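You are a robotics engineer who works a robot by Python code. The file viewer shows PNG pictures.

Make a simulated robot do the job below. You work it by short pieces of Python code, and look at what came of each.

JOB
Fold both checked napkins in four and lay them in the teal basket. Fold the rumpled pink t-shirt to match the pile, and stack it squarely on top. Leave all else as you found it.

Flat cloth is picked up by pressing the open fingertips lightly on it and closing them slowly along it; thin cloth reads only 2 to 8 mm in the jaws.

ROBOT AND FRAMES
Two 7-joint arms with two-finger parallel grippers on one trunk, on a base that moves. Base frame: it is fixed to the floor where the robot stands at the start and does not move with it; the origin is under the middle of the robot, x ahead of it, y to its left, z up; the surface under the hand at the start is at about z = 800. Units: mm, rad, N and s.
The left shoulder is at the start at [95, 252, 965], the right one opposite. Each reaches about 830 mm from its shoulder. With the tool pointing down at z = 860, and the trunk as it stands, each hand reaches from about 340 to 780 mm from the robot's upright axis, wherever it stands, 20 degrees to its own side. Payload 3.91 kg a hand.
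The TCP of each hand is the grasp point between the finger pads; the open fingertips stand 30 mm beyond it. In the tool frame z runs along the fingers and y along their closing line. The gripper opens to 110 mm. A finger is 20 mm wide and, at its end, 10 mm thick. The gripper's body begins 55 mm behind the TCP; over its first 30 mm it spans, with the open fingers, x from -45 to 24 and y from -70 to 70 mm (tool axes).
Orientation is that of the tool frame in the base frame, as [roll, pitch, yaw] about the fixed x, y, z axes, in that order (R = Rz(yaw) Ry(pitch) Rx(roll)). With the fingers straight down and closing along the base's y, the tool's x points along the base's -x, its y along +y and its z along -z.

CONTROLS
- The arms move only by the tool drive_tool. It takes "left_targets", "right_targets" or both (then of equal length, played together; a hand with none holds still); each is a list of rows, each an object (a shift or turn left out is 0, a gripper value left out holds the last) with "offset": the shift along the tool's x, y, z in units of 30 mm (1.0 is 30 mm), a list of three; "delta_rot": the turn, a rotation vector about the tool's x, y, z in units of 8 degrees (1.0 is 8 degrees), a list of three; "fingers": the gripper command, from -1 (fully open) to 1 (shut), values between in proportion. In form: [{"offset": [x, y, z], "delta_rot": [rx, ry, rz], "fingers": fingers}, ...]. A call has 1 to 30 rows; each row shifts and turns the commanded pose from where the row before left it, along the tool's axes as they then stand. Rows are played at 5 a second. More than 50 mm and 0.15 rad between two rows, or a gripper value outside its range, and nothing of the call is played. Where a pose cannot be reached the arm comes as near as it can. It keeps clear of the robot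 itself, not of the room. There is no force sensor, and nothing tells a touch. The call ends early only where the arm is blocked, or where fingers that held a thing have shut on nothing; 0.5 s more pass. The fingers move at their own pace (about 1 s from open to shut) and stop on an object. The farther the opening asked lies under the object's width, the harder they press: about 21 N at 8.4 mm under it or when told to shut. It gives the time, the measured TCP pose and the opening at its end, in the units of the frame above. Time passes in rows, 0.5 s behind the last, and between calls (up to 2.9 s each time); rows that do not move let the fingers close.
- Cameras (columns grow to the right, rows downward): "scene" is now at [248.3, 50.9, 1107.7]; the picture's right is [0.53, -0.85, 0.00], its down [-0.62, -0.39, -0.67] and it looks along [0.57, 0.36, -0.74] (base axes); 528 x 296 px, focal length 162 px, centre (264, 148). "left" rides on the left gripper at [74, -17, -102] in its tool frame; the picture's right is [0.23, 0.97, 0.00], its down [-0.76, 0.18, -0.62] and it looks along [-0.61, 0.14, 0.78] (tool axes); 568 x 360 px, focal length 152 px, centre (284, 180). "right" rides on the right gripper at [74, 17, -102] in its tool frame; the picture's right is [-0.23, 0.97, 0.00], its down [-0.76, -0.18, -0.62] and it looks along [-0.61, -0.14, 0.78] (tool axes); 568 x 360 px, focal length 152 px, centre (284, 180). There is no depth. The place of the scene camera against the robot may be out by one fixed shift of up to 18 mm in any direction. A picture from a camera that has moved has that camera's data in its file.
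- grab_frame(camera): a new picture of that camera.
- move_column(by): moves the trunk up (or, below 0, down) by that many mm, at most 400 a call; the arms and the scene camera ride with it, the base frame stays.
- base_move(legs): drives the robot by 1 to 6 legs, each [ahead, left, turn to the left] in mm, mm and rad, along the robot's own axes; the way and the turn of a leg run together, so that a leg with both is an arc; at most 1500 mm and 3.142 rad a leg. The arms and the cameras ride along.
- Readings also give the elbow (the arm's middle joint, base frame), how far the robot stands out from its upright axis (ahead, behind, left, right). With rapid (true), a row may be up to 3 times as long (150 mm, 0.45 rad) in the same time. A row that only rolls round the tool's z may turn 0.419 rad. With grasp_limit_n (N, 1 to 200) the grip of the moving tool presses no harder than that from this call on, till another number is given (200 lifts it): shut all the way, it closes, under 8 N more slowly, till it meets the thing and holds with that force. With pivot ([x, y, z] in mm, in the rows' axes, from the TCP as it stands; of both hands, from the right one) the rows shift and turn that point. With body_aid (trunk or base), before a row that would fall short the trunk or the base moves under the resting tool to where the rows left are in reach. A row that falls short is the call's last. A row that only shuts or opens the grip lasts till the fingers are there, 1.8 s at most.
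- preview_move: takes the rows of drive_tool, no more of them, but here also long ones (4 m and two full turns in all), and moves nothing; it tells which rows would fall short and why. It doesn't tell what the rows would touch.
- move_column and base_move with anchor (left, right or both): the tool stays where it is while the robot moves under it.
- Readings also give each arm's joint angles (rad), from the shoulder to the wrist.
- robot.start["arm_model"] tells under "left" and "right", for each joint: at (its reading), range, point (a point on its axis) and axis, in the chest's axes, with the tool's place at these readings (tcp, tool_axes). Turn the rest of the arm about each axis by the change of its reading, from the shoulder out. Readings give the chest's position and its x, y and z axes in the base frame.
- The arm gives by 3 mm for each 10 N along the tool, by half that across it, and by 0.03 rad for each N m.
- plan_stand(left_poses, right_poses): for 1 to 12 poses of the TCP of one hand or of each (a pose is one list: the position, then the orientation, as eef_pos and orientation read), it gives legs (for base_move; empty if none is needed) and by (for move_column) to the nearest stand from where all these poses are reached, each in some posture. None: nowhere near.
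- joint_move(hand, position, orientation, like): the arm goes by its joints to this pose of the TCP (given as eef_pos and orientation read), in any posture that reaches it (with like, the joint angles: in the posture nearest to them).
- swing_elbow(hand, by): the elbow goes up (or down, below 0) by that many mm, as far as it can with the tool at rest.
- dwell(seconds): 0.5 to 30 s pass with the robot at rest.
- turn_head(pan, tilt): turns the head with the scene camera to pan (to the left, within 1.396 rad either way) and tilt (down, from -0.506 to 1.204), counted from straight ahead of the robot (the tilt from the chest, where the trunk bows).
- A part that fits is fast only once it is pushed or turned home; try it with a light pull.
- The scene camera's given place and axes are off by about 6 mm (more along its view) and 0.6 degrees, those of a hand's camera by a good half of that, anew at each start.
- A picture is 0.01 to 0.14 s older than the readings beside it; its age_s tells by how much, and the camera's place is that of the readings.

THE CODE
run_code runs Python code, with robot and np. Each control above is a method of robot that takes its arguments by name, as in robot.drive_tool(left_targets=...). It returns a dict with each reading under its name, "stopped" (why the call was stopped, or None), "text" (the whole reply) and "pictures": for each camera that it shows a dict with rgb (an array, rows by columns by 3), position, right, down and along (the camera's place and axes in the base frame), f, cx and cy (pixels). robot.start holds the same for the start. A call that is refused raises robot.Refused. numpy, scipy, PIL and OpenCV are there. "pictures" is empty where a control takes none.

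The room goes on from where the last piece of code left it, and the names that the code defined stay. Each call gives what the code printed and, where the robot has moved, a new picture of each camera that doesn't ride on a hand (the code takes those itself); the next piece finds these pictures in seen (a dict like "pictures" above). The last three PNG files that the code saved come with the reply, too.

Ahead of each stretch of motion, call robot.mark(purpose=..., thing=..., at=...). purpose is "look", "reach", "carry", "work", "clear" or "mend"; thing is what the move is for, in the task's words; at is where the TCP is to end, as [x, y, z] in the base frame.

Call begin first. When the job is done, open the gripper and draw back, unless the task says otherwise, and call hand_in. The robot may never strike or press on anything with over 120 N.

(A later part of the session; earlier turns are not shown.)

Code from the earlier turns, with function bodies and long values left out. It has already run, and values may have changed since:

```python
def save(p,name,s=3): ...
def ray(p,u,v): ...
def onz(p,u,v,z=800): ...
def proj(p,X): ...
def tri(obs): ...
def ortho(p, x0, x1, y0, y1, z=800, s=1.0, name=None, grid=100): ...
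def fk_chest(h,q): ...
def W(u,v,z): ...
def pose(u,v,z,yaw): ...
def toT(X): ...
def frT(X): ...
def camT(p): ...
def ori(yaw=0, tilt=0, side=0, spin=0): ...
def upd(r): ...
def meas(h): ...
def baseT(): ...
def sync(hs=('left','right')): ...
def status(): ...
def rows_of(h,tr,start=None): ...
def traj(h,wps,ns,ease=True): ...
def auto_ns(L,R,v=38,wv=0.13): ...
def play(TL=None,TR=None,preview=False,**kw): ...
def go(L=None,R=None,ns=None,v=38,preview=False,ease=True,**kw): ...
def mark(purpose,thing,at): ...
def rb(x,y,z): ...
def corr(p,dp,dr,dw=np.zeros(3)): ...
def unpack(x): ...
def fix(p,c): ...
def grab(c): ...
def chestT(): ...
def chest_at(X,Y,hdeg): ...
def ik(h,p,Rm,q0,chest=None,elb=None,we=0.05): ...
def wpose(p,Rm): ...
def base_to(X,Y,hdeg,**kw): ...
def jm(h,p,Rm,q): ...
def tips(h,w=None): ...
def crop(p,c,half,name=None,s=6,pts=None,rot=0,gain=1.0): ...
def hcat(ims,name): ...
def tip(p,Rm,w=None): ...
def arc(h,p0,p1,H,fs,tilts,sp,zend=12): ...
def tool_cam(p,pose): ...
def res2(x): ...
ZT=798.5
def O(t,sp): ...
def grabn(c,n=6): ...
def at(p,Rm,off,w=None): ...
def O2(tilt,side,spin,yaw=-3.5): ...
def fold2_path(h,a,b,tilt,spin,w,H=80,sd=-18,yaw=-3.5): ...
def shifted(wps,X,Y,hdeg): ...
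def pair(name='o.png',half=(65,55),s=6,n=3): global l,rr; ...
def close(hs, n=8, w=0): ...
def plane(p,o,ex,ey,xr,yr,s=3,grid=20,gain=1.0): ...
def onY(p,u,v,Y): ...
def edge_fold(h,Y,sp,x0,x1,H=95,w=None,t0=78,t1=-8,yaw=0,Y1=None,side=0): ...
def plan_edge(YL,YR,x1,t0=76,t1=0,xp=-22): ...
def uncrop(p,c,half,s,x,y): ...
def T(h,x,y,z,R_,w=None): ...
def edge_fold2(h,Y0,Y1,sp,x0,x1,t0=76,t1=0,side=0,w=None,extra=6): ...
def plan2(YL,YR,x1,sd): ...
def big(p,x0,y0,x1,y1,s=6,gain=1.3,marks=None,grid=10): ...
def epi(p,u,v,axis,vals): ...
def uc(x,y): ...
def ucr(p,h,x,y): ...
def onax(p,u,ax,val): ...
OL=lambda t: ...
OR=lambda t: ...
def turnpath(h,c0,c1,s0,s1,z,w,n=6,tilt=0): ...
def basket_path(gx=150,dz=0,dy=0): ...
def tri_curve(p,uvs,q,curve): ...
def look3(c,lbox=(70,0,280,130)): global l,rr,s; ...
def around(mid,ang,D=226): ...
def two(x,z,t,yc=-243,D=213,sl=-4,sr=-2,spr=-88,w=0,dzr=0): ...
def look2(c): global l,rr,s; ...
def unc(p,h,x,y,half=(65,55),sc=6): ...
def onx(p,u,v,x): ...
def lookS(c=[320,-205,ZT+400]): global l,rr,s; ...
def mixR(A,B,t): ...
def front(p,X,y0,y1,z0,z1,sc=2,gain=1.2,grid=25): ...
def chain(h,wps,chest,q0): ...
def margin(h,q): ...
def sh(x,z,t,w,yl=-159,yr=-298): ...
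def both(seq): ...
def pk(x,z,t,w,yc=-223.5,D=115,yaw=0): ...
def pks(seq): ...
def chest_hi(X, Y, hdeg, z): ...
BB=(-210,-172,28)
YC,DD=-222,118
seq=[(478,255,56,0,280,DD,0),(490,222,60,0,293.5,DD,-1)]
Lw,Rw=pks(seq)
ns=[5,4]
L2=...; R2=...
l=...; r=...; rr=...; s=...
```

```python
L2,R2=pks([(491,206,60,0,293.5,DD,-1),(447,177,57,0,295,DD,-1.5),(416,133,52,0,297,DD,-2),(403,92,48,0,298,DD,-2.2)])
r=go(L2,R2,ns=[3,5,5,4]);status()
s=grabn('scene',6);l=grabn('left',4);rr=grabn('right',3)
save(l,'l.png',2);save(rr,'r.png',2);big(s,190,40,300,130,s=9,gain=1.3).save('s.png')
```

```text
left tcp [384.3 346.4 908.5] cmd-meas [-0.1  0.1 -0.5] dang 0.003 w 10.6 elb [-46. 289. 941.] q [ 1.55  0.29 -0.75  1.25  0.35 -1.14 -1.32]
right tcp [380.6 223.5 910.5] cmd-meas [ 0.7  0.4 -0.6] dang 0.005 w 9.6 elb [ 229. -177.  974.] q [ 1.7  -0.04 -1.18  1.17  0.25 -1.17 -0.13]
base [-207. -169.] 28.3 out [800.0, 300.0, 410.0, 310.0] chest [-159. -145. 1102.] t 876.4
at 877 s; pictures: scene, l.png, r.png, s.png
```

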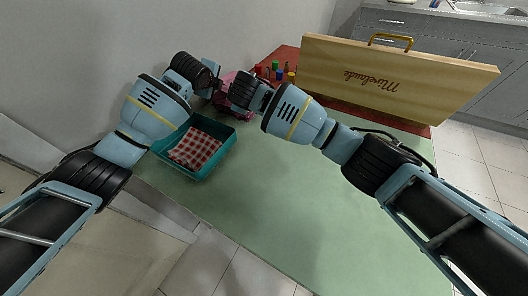

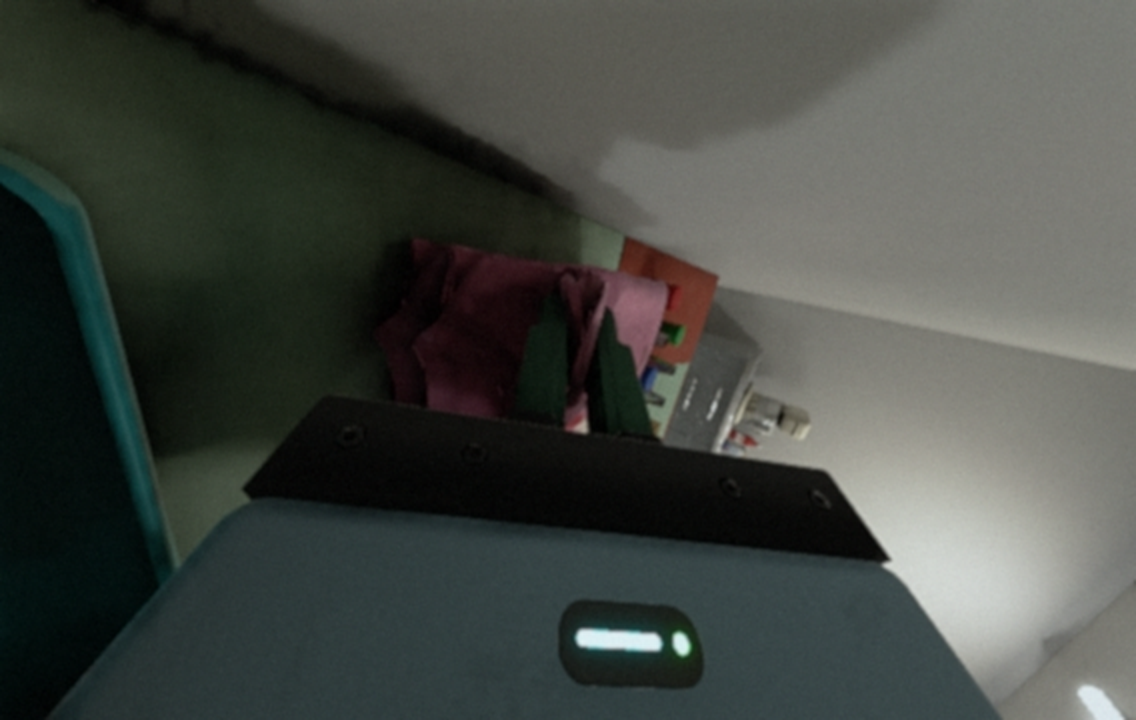

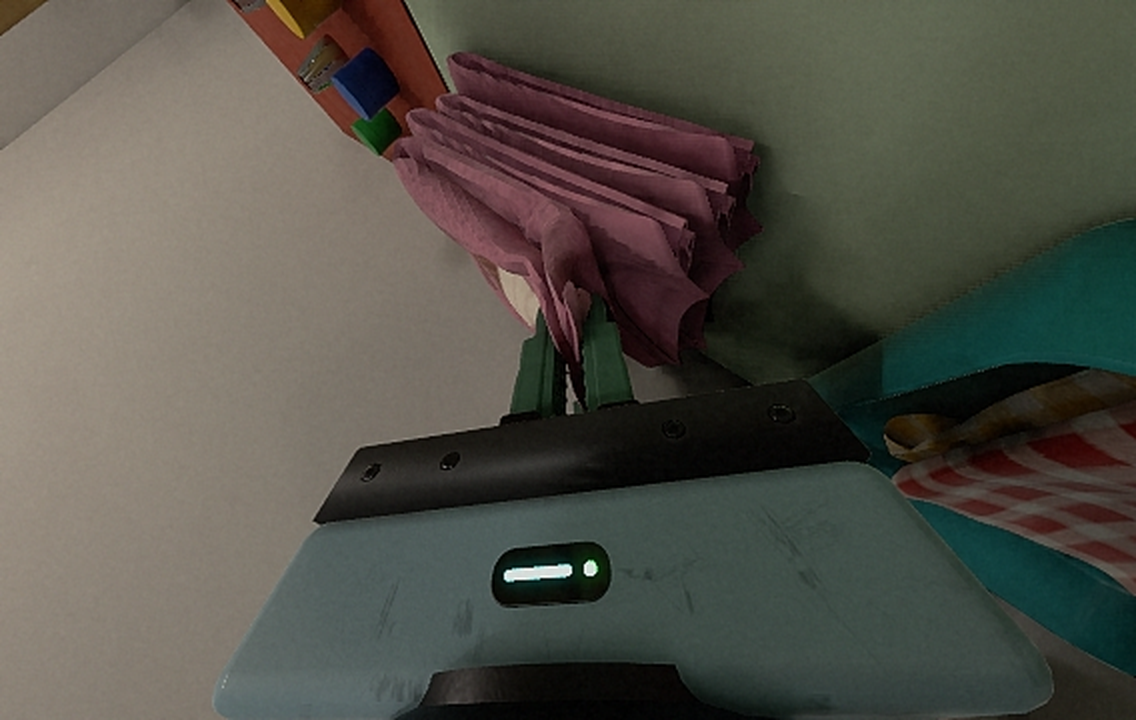

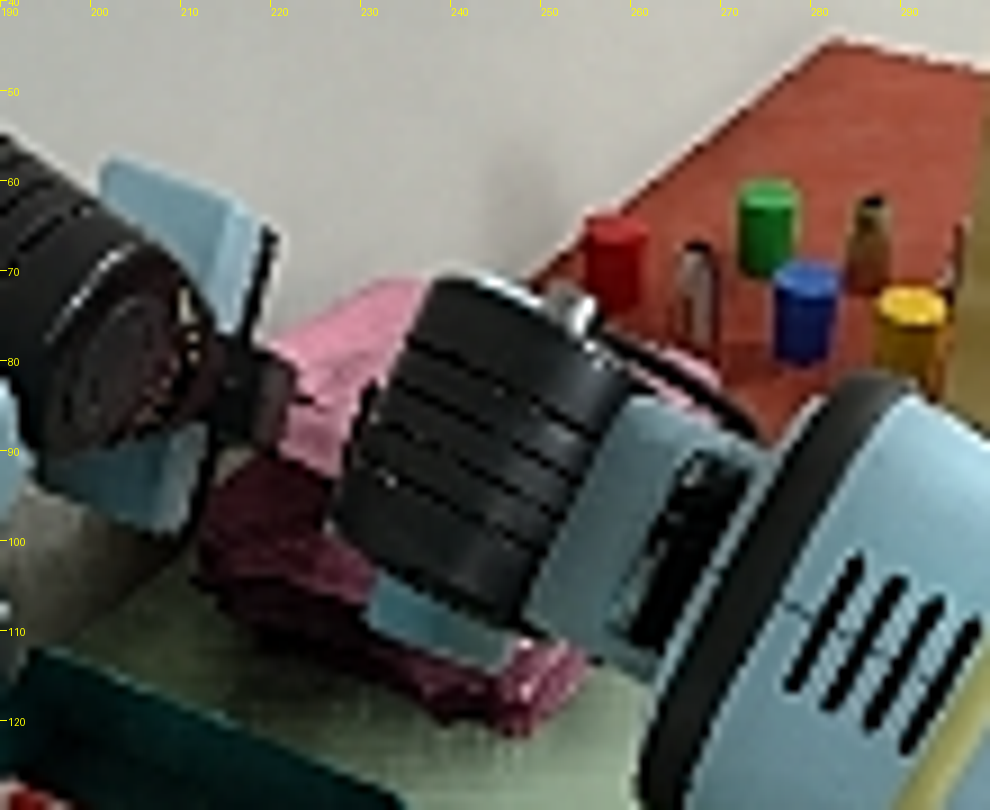

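```python
mk=[([x,203,ZT+z],f'{x},{z}') for x in(370,470,569) for z in(54,80)]
big(rr,185,40,365,200,s=7,gain=1.9,marks=mk).save('r.png')
mk=[([x,382,ZT+z],f'{x},{z}') for x in(370,470,569) for z in(54,80)]
big(l,180,100,350,215,s=7,gain=2.2,marks=mk).save('l.png')
```

```text
at 877 s; pictures: r.png, l.png
```

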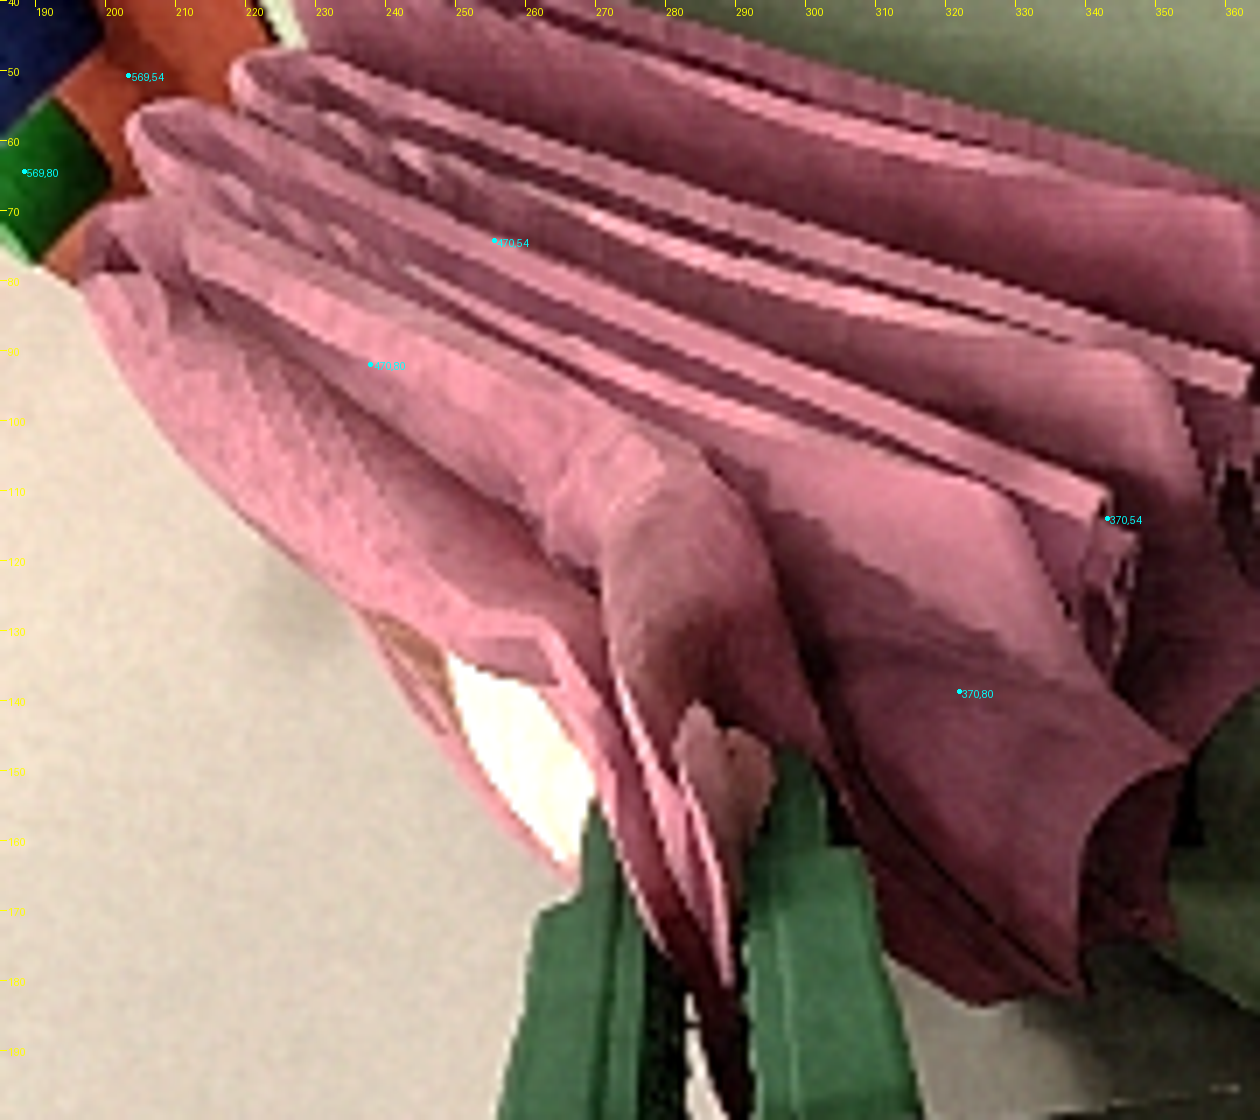

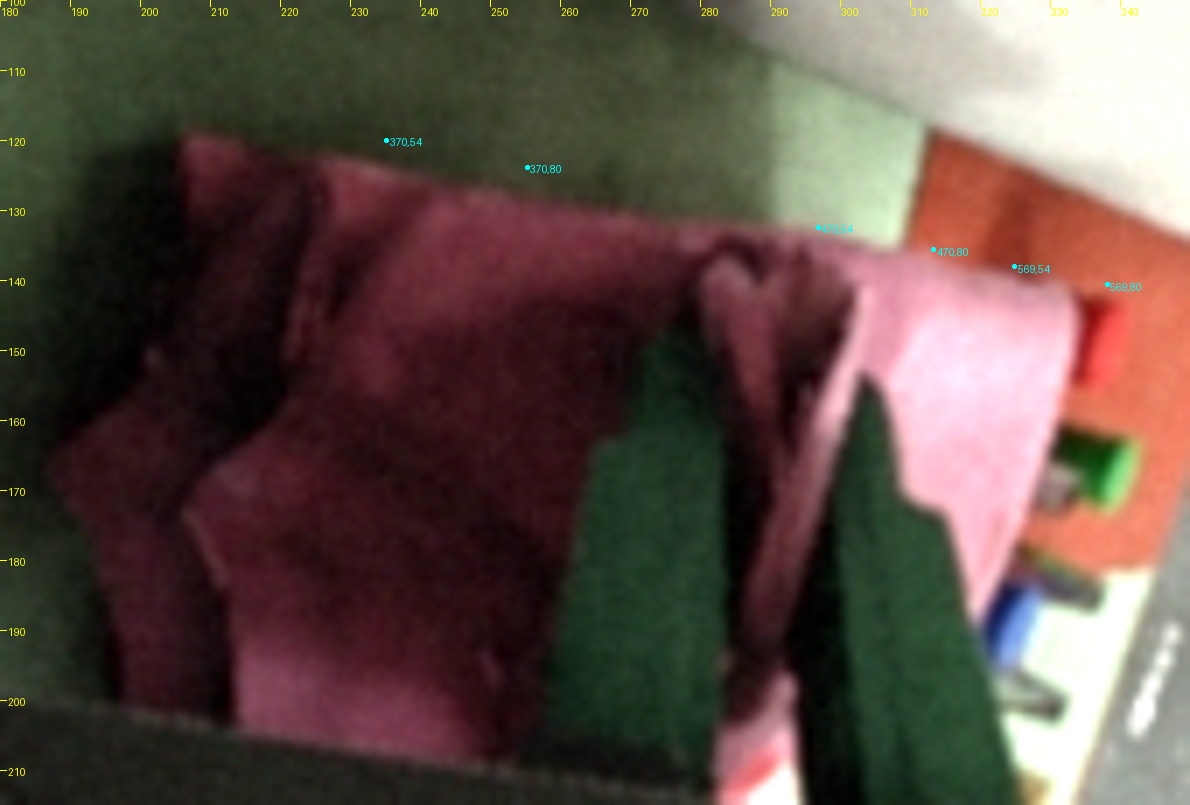

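```python
seq=[(403,77,48,0,298,DD,-2.2)]
Lw,Rw=pks(seq)
seq2=[(403,77.5,48,25,298,DD,-2.2),(378,79,48,27,289,DD,-2.2),(345,90,47,28,276,DD,-2.2),(325,170,40,30,250,DD+10,-2.2)]
L2,R2=pks(seq2)
r=go(Lw+L2,Rw+R2,ns=[3,4,4,4,5],preview=True)
if 'every row' in r['text']:
    r=go(Lw,Rw,ns=[3])
    mark('clear','folded t-shirt',[307,236,990])
    r=go(L2,R2,ns=[4,4,4,5]);status()
    s=grabn('scene',6);l=grabn('left',5);rr=grabn('right',4)
    save(l,'l.png',2);save(rr,'r.png',2)
    hcat([ortho(l,300,620,160,420,ZT+78,3,None,20),ortho(rr,300,620,160,420,ZT+78,3,None,20)],'o.png')
```

```text
PREVIEW every row is in reach
left tcp [309.  303.1 989.4] cmd-meas [ 0.1  0.3 -0.7] dang 0.002 w 28.0 elb [-58. 313. 962.] q [ 1.6   0.37 -0.73  1.63  0.46 -1.63 -1.28]
right tcp [305.2 170.3 990.4] cmd-meas [ 0.4  0.5 -0. ] dang 0.004 w 30.4 elb [ 249. -202.  985.] q [ 1.73  0.06 -1.06  1.61  0.42 -1.57 -0.08]
base [-207. -169.] 28.3 out [720.0, 300.0, 430.0, 320.0] chest [-160. -145. 1103.] t 881.8
at 882 s; pictures: scene, l.png, r.png, o.png
```

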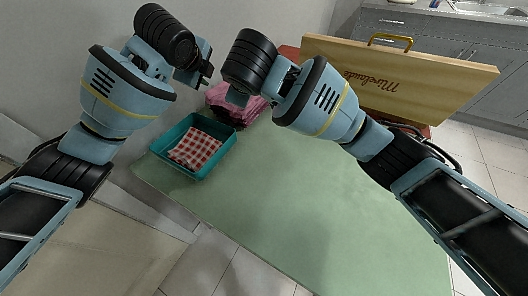

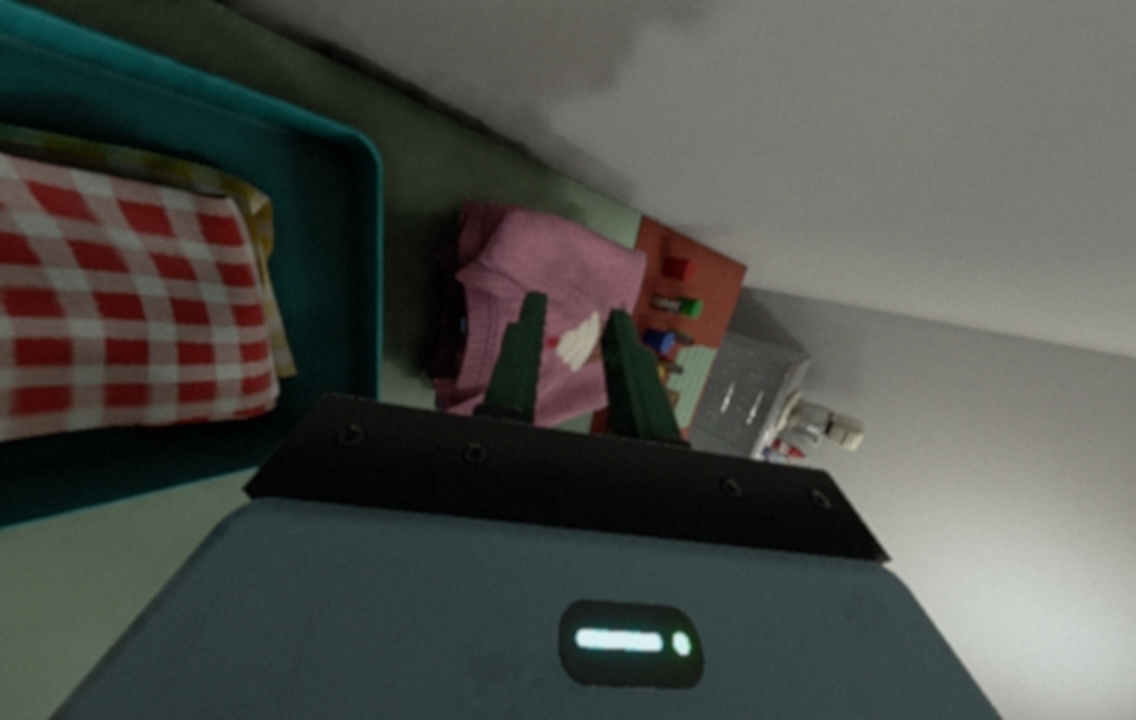

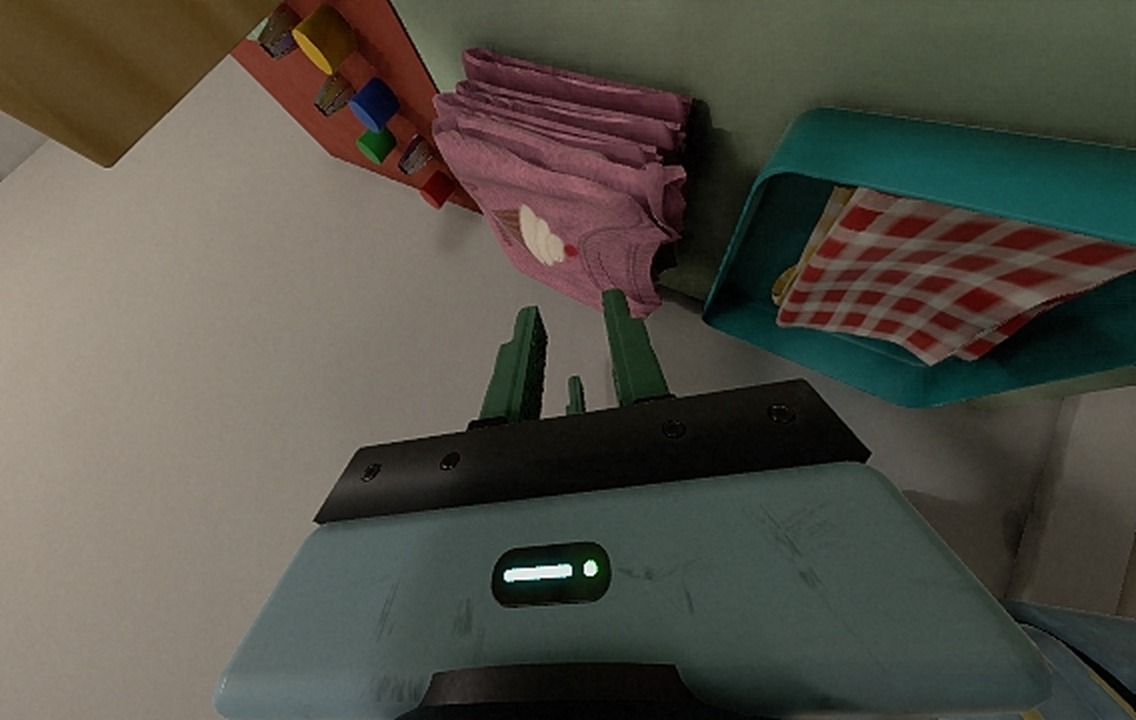

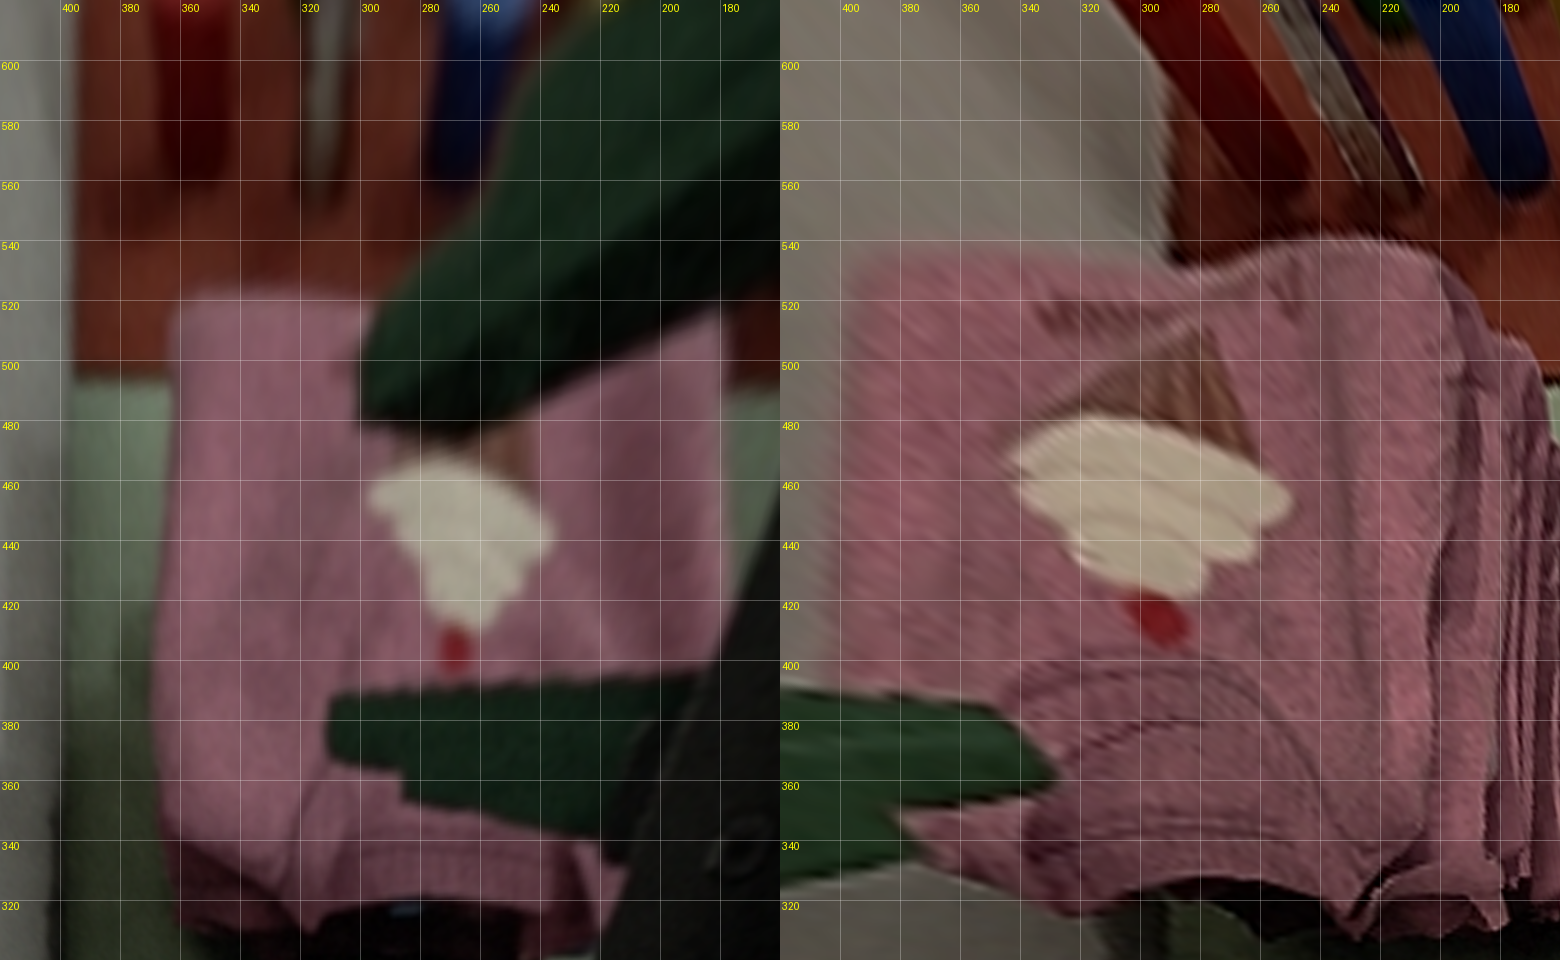

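```python
big(rr,205,15,360,170,s=7,gain=1.9).save('r.png')
big(l,205,90,335,220,s=8,gain=2.0).save('l.png')
```

```text
at 882 s; pictures: r.png, l.png
```

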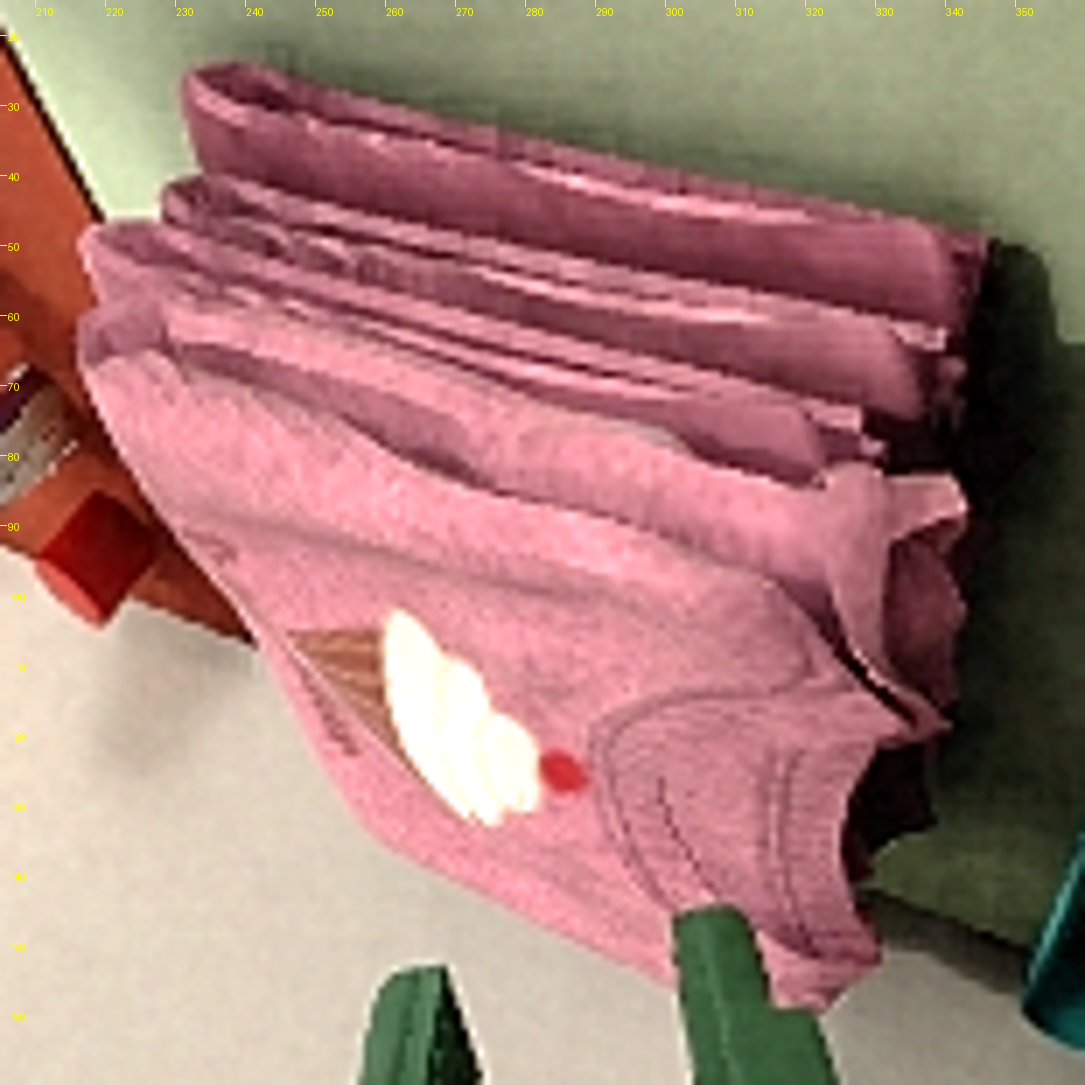

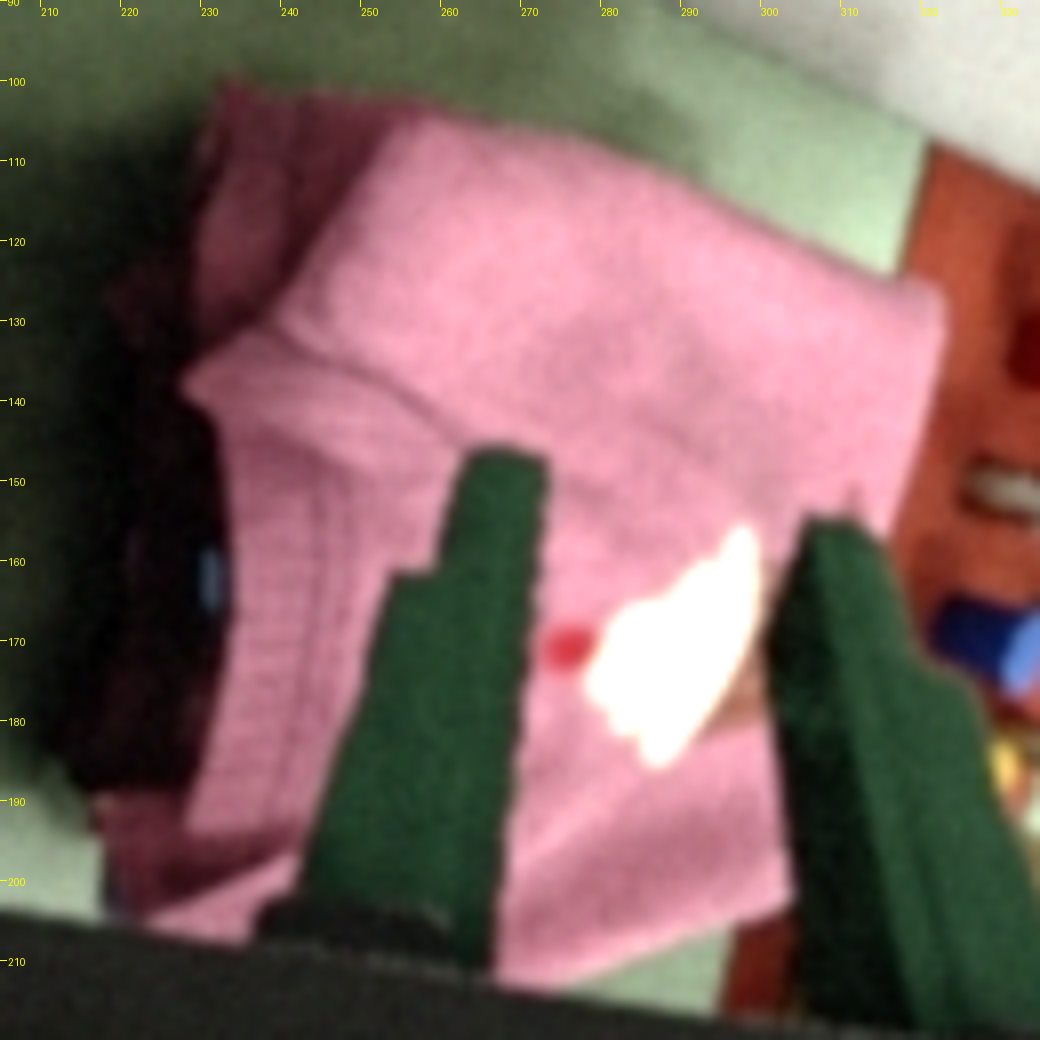

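```python
pts={'cherry':[(rr,285,125),(l,276,171)],'earL':[(rr,330,152),(l,228,138)],'earR':[(rr,340,119),(l,223,206)],'spineR':[(rr,217,68),(l,304,202)],'spineL':[(rr,257,134),(l,323,128)],'creamL':[(rr,273,132),(l,298,156)],'creamR':[(rr,261,102),(l,287,186)],'backmid':[(rr,326,128),(l,233,168)]}
for n,obs in pts.items():
    X,e=tri(obs);print(n,(X-[0,0,ZT]).round(1),e)
for n,(u,v,z) in {'pile top FR':(216,49,54),'pile top NR':(328,73,46),'pile bot FR':(231,27,14),'pile bot NR':(346,48,2),'our hem R':(342,84,50),'our hem R2':(342,84,60),'our edge':(290,75,62)}.items():print(n,(onz(rr,u,v,ZT+z)-[0,0,ZT]).round())
```

```text
cherry [397.8 271.2  88.3] [array([ 2. , -0.6]), array([2.1, 0.5])]
earL [311.9 317.1  80.3] [array([ 1.7, -0. ]), array([2.6, 0.3])]
earR [306.4 222.5  83.2] [array([-0.4,  0. ]), array([-0.4,  0. ])]
spineR [505.2 188.6  88.8] [array([ 2.1, -0.9]), array([1.4, 0.5])]
spineL [508.6 358.9  88.7] [array([ 1.4, -0.6]), array([1.9, 0.5])]
creamL [433.2 301.1  96.9] [array([ 0.5, -0.2]), array([0.6, 0.1])]
creamR [439.6 236.2  84.7] [array([ 2.5, -0.9]), array([2.2, 0.6])]
backmid [329.5 272.6  66. ] [array([ 1.8, -0.1]), array([2.1, 0.2])]
pile top FR [546. 190.  54.]
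pile top NR [344. 196.  46.]
pile bot FR [536. 180.  14.]
pile bot NR [341. 194.   2.]
our hem R [322. 203.  50.]
our hem R2 [318. 194.  60.]
our edge [392. 197.  62.]
at 882 s; pictures: none, as the robot has not moved
```

```python
s=grabn('scene',12)
big(s,195,70,290,140,s=12,gain=1.5,grid=5,marks=[([370,203,ZT+52],'was'),([569,208,ZT+54],'was')]).save('s.png')
print(onz(s,247.5,121.5,ZT).round())
ortho(rr,230,620,120,420,ZT+3,3,'o.png',20);
```

```text
[374. 212. 798.]
at 882 s; pictures: s.png, o.png
```

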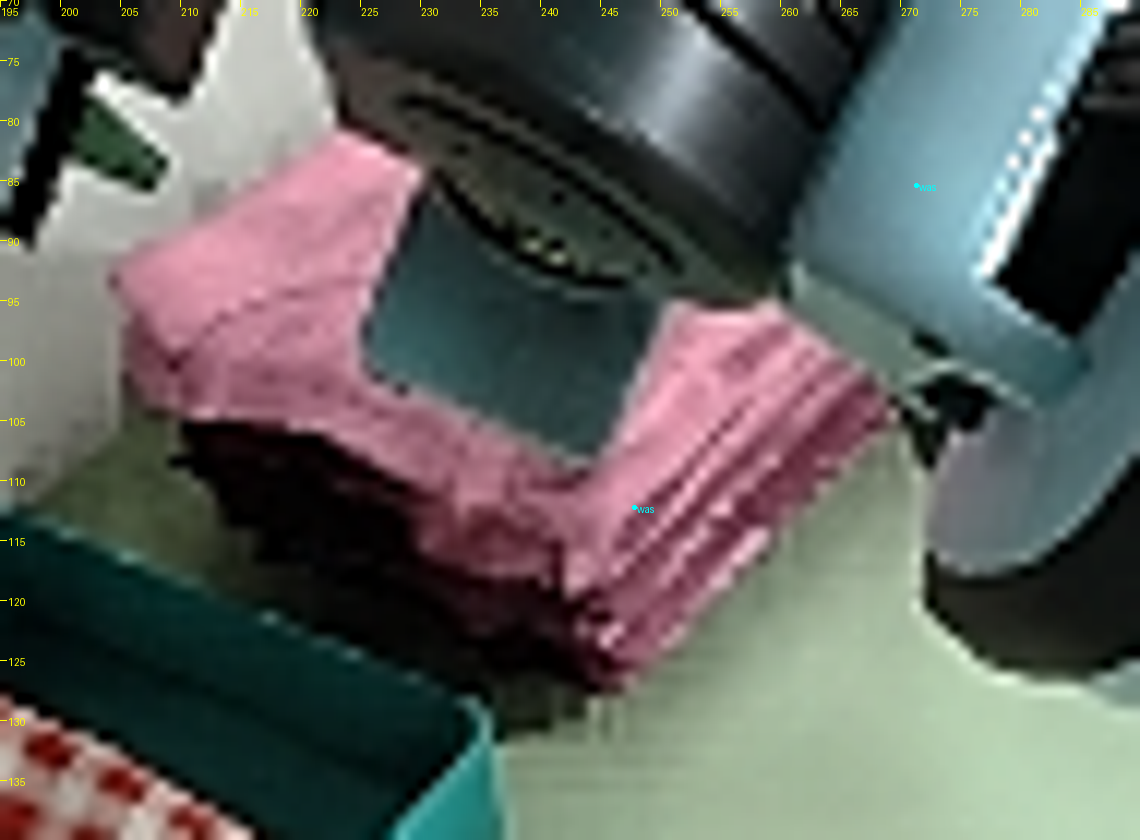

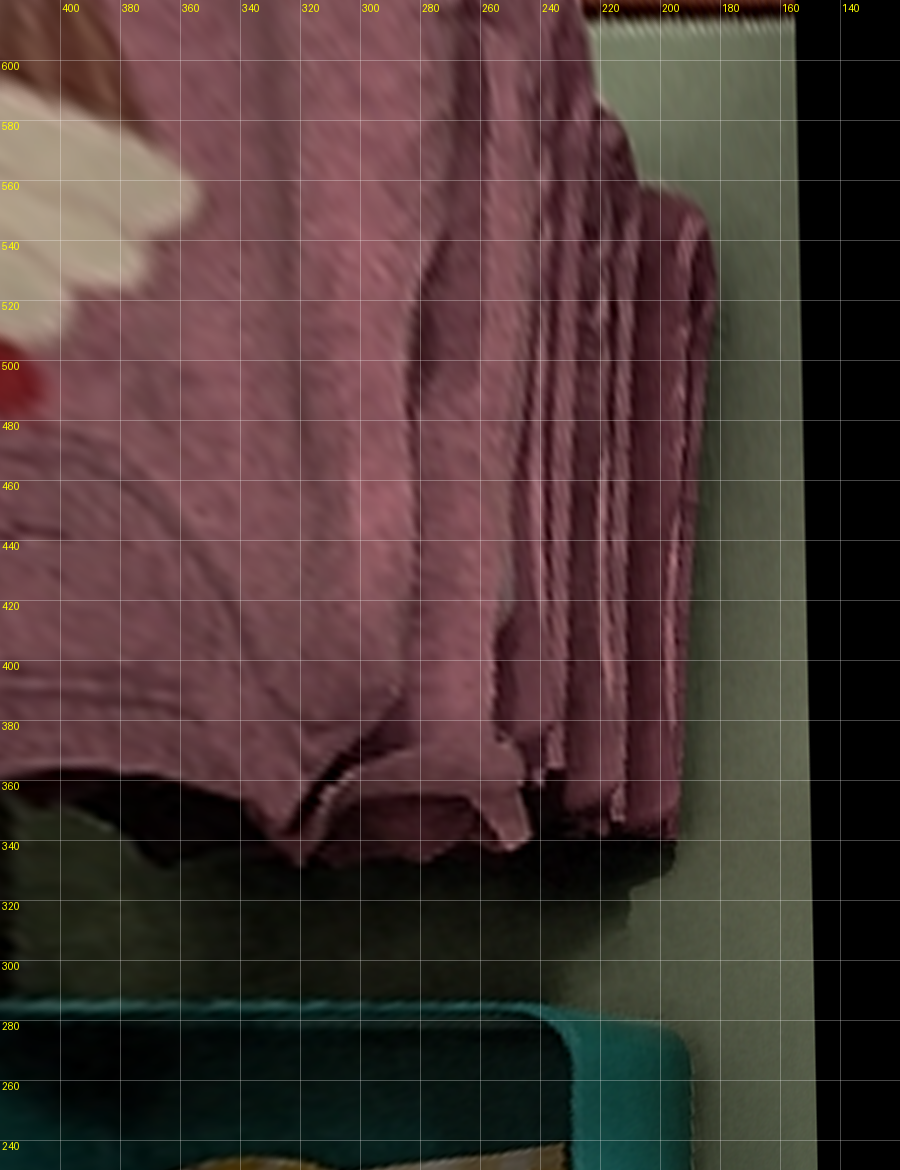

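```python
print({k:(v if np.size(v)<4 else '') for k,v in rr.items()})
pm,Rm_=meas('right')
def cam_at(p,Rn):
    c=dict(rr);Q=Rn@Rm_.T;c['position']=np.array(p)+Q@(np.array(rr['position'])-pm)
    for k in('right','down','along'):c[k]=Q@np.array(rr[k])
    return c
old=cam_at([380.6,223.5,910.5],ori(-2.2,48,32,90))
print(proj(old,[569,203,ZT+54])[0],proj(old,[370,203,ZT+54])[0])
F={'top spine':((203.3,57.4),(216.3,49),52),'top hem':((343.3,111),(328,73.3),44),'mid spine':((218,50.5),(228,43),32),'mid hem':((363.3,92.7),(340,62),25),'bot spine':((224,30),(231,27),12),'bot hem':((376.5,71.5),(346,48),5)}
for n,(a,b,z) in F.items():
    A=onz(old,*a,ZT+z);B_=onz(rr,*b,ZT+z);print(n,A[:2].round(),B_[:2].round(),(B_-A)[:2].round())
```

```text
{'position': array([ 259.07665772,   51.78047996, 1019.29086916]), 'right': array([-0.81739445,  0.21951588, -0.53256505]), 'down': array([-0.4514005 ,  0.33022544,  0.82908664]), 'along': array([ 0.35792203,  0.91807968, -0.17083052]), 'f': 152.1, 'cx': 284.0, 'cy': 180.0, 'age_s': 0.119, 'rgb': ''}
[202.70920566  50.73552959] [342.67536229 113.03586079]
top spine [588. 216.] [548. 191.] [-40. -25.]
top hem [375. 213.] [345. 198.] [-30. -15.]
mid spine [578. 217.] [538. 193.] [-40. -24.]
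mid hem [370. 208.] [338. 196.] [-32. -12.]
bot spine [574. 204.] [539. 182.] [-36. -23.]
bot hem [372. 205.] [340. 192.] [-31. -13.]
at 882 s; pictures: none, as the robot has not moved
```

```python
Lw,Rw=pks([(418,115,42,0,272,116,-2),(424,75,42,0,272,116,-2),(424,74.7,42,0,272,116,-2)])
L2,R2=pks([(454,73,42,0,291,116,0.8),(450,130,42,0,288,116,0.8)])
r=go(Lw+L2,Rw+R2,ns=[6,6,2,8,4],preview=True)
if 'every row' in r['text']:
    mark('mend','pile of shirts, slid back to its place',[435,278,890])
    r=go(Lw,Rw,ns=[6,6,2]);status()
    l=grabn('left',3);rr=grabn('right',3);rr0=rr
    save(l,'l.png',2);save(rr,'r.png',2)
```

```text
PREVIEW every row is in reach
left tcp [405.8 319.3 896.4] cmd-meas [ 1.2  0.  -3.6] dang 0.007 w 0.0 elb [-15. 263. 958.] q [ 1.62  0.18 -0.8   1.09  0.34 -1.18 -1.33]
right tcp [403.  198.5 899. ] cmd-meas [ 1.4  0.2 -4.5] dang 0.010 w 0.0 elb [ 238. -198.  965.] q [ 1.66  0.03 -1.09  1.19  0.35 -1.14 -0.21]
base [-207. -169.] 28.3 out [800.0, 300.0, 370.0, 320.0] chest [-161. -146. 1103.] t 885.1
at 886 s; pictures: scene, l.png, r.png
```

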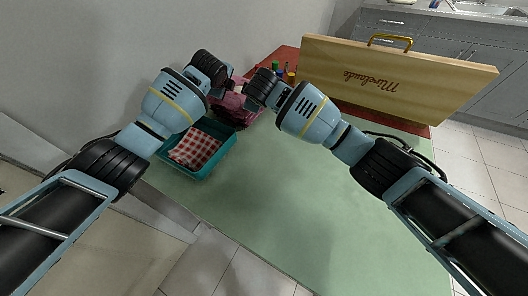

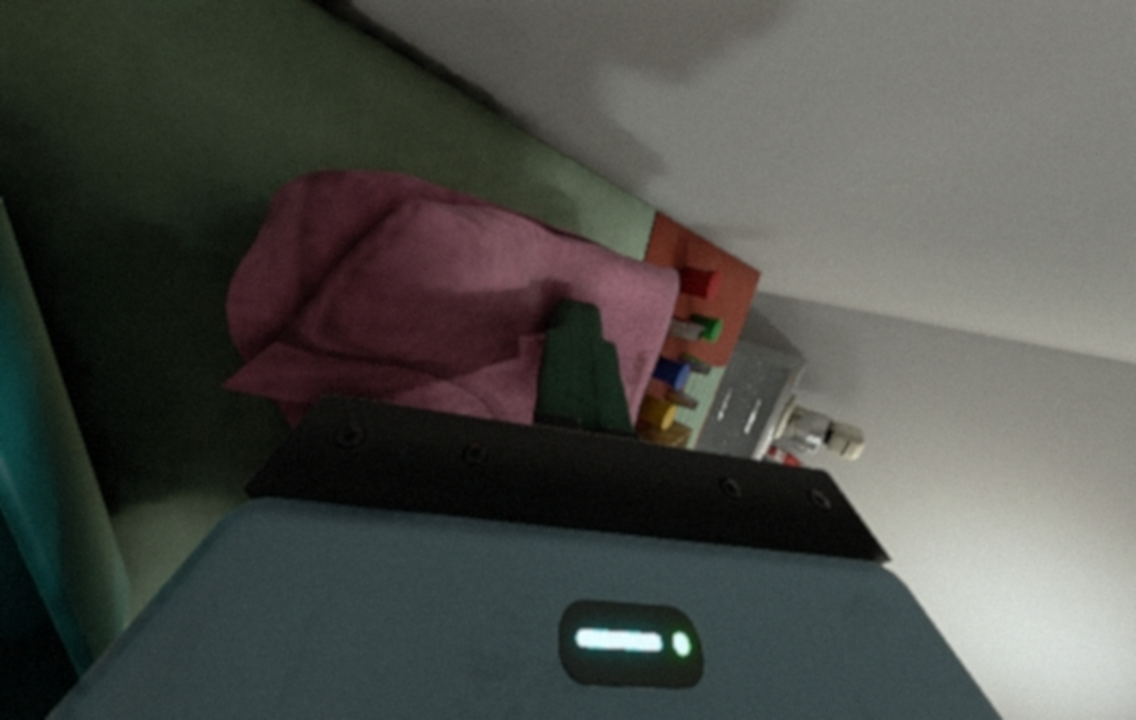

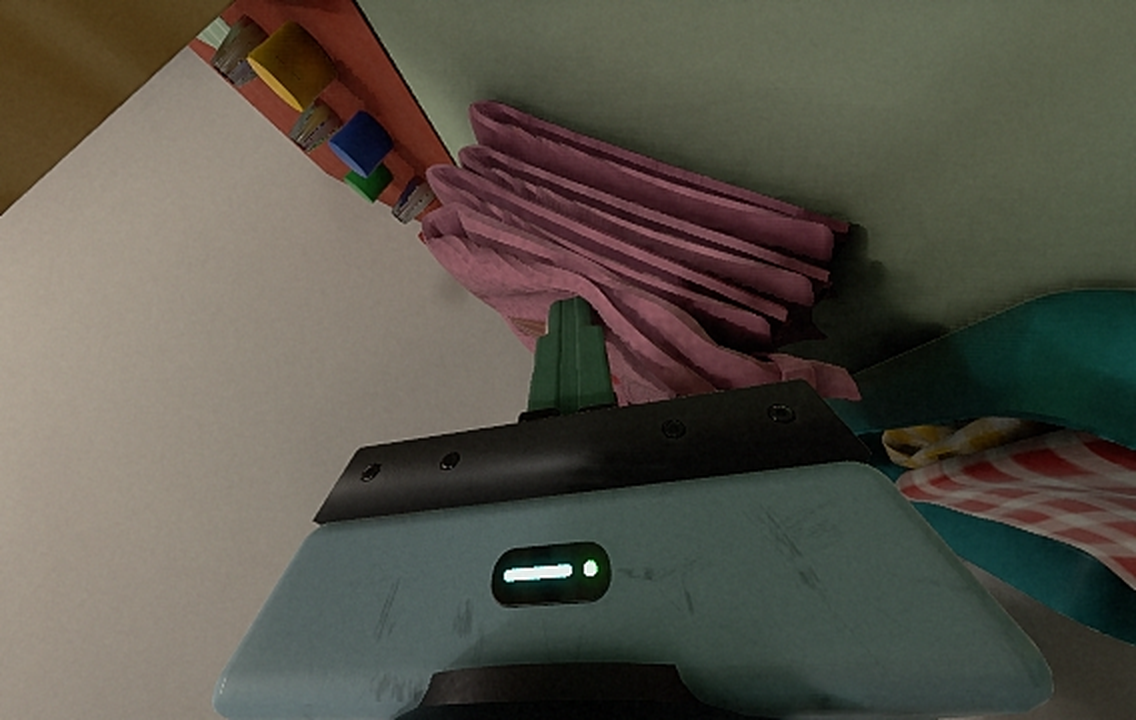

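```python
Lw,Rw=pks([(424,76.5,42,0,272,116,-2),(437,76.5,42,0,280,116,-0.8)])
r=go(Lw,Rw,ns=[1,5]);status()
rr=grabn('right',3)
hcat([big(rr0,200,40,440,205,s=3,gain=1.8),big(rr,200,40,440,205,s=3,gain=1.8)],'r.png')
```

```text
left tcp [417.9 326.  896.6] cmd-meas [ 1.1  1.  -2. ] dang 0.001 w 0.0 elb [ -4. 254. 969.] q [ 1.66  0.14 -0.8   0.98  0.33 -1.15 -1.33]
right tcp [417.1 206.1 898.9] cmd-meas [ 1.8  0.2 -2.6] dang 0.006 w 0.0 elb [ 237. -190.  972.] q [ 1.69  0.01 -1.08  1.1   0.38 -1.08 -0.27]
base [-207. -169.] 28.3 out [820.0, 300.0, 360.0, 320.0] chest [-161. -146. 1103.] t 890.1
at 890 s; pictures: scene, r.png
```

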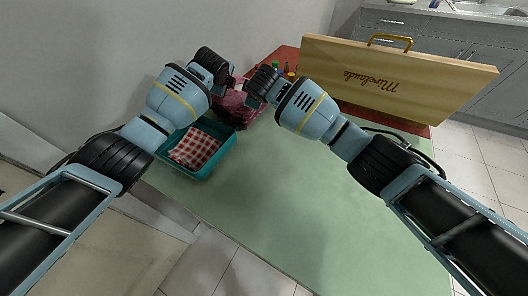

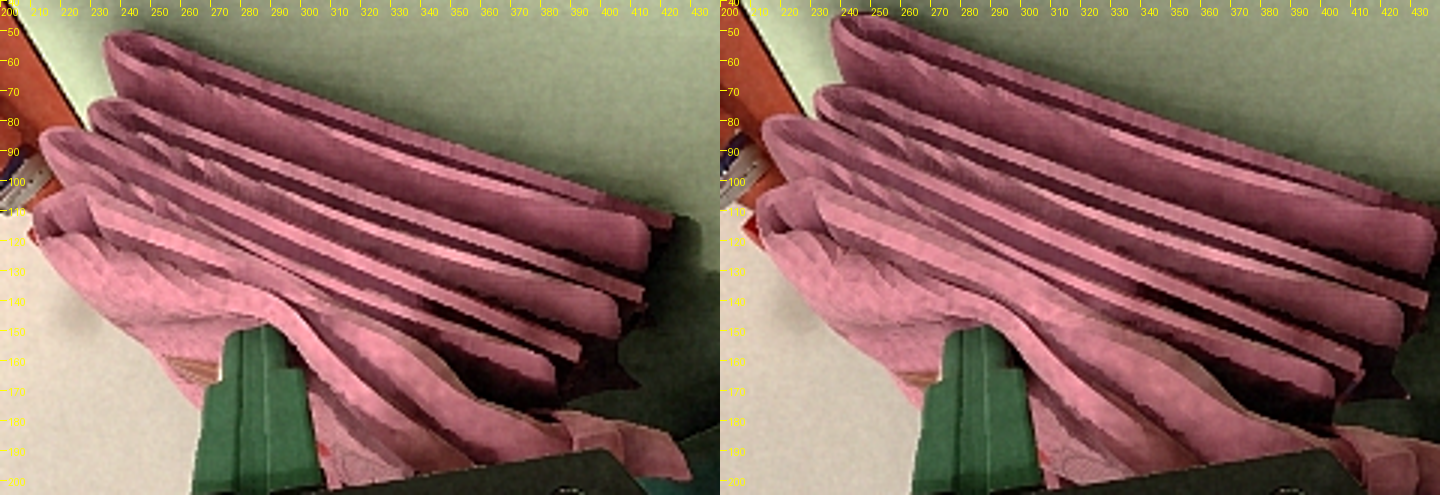

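```python
big(rr,200,30,460,210,s=5,gain=1.8).save('r.png')
F0={'top spine':((213.5,86),52),'top hem':((393.5,157),44),'mid spine':((229.5,77),32),'mid hem':((414,137),25),'bot spine':((235,55),12),'bot hem':((424,112),5)}
for n,(a,z) in F0.items():print(n,onz(rr0,*a,ZT+z)[:2].round())
ortho(rr,280,620,150,300,ZT+44,3,'o.png',20);
```

```text
top spine [555. 198.]
top hem [339. 205.]
mid spine [543. 198.]
mid hem [335. 199.]
bot spine [540. 184.]
bot hem [338. 194.]
at 890 s; pictures: r.png, o.png
```

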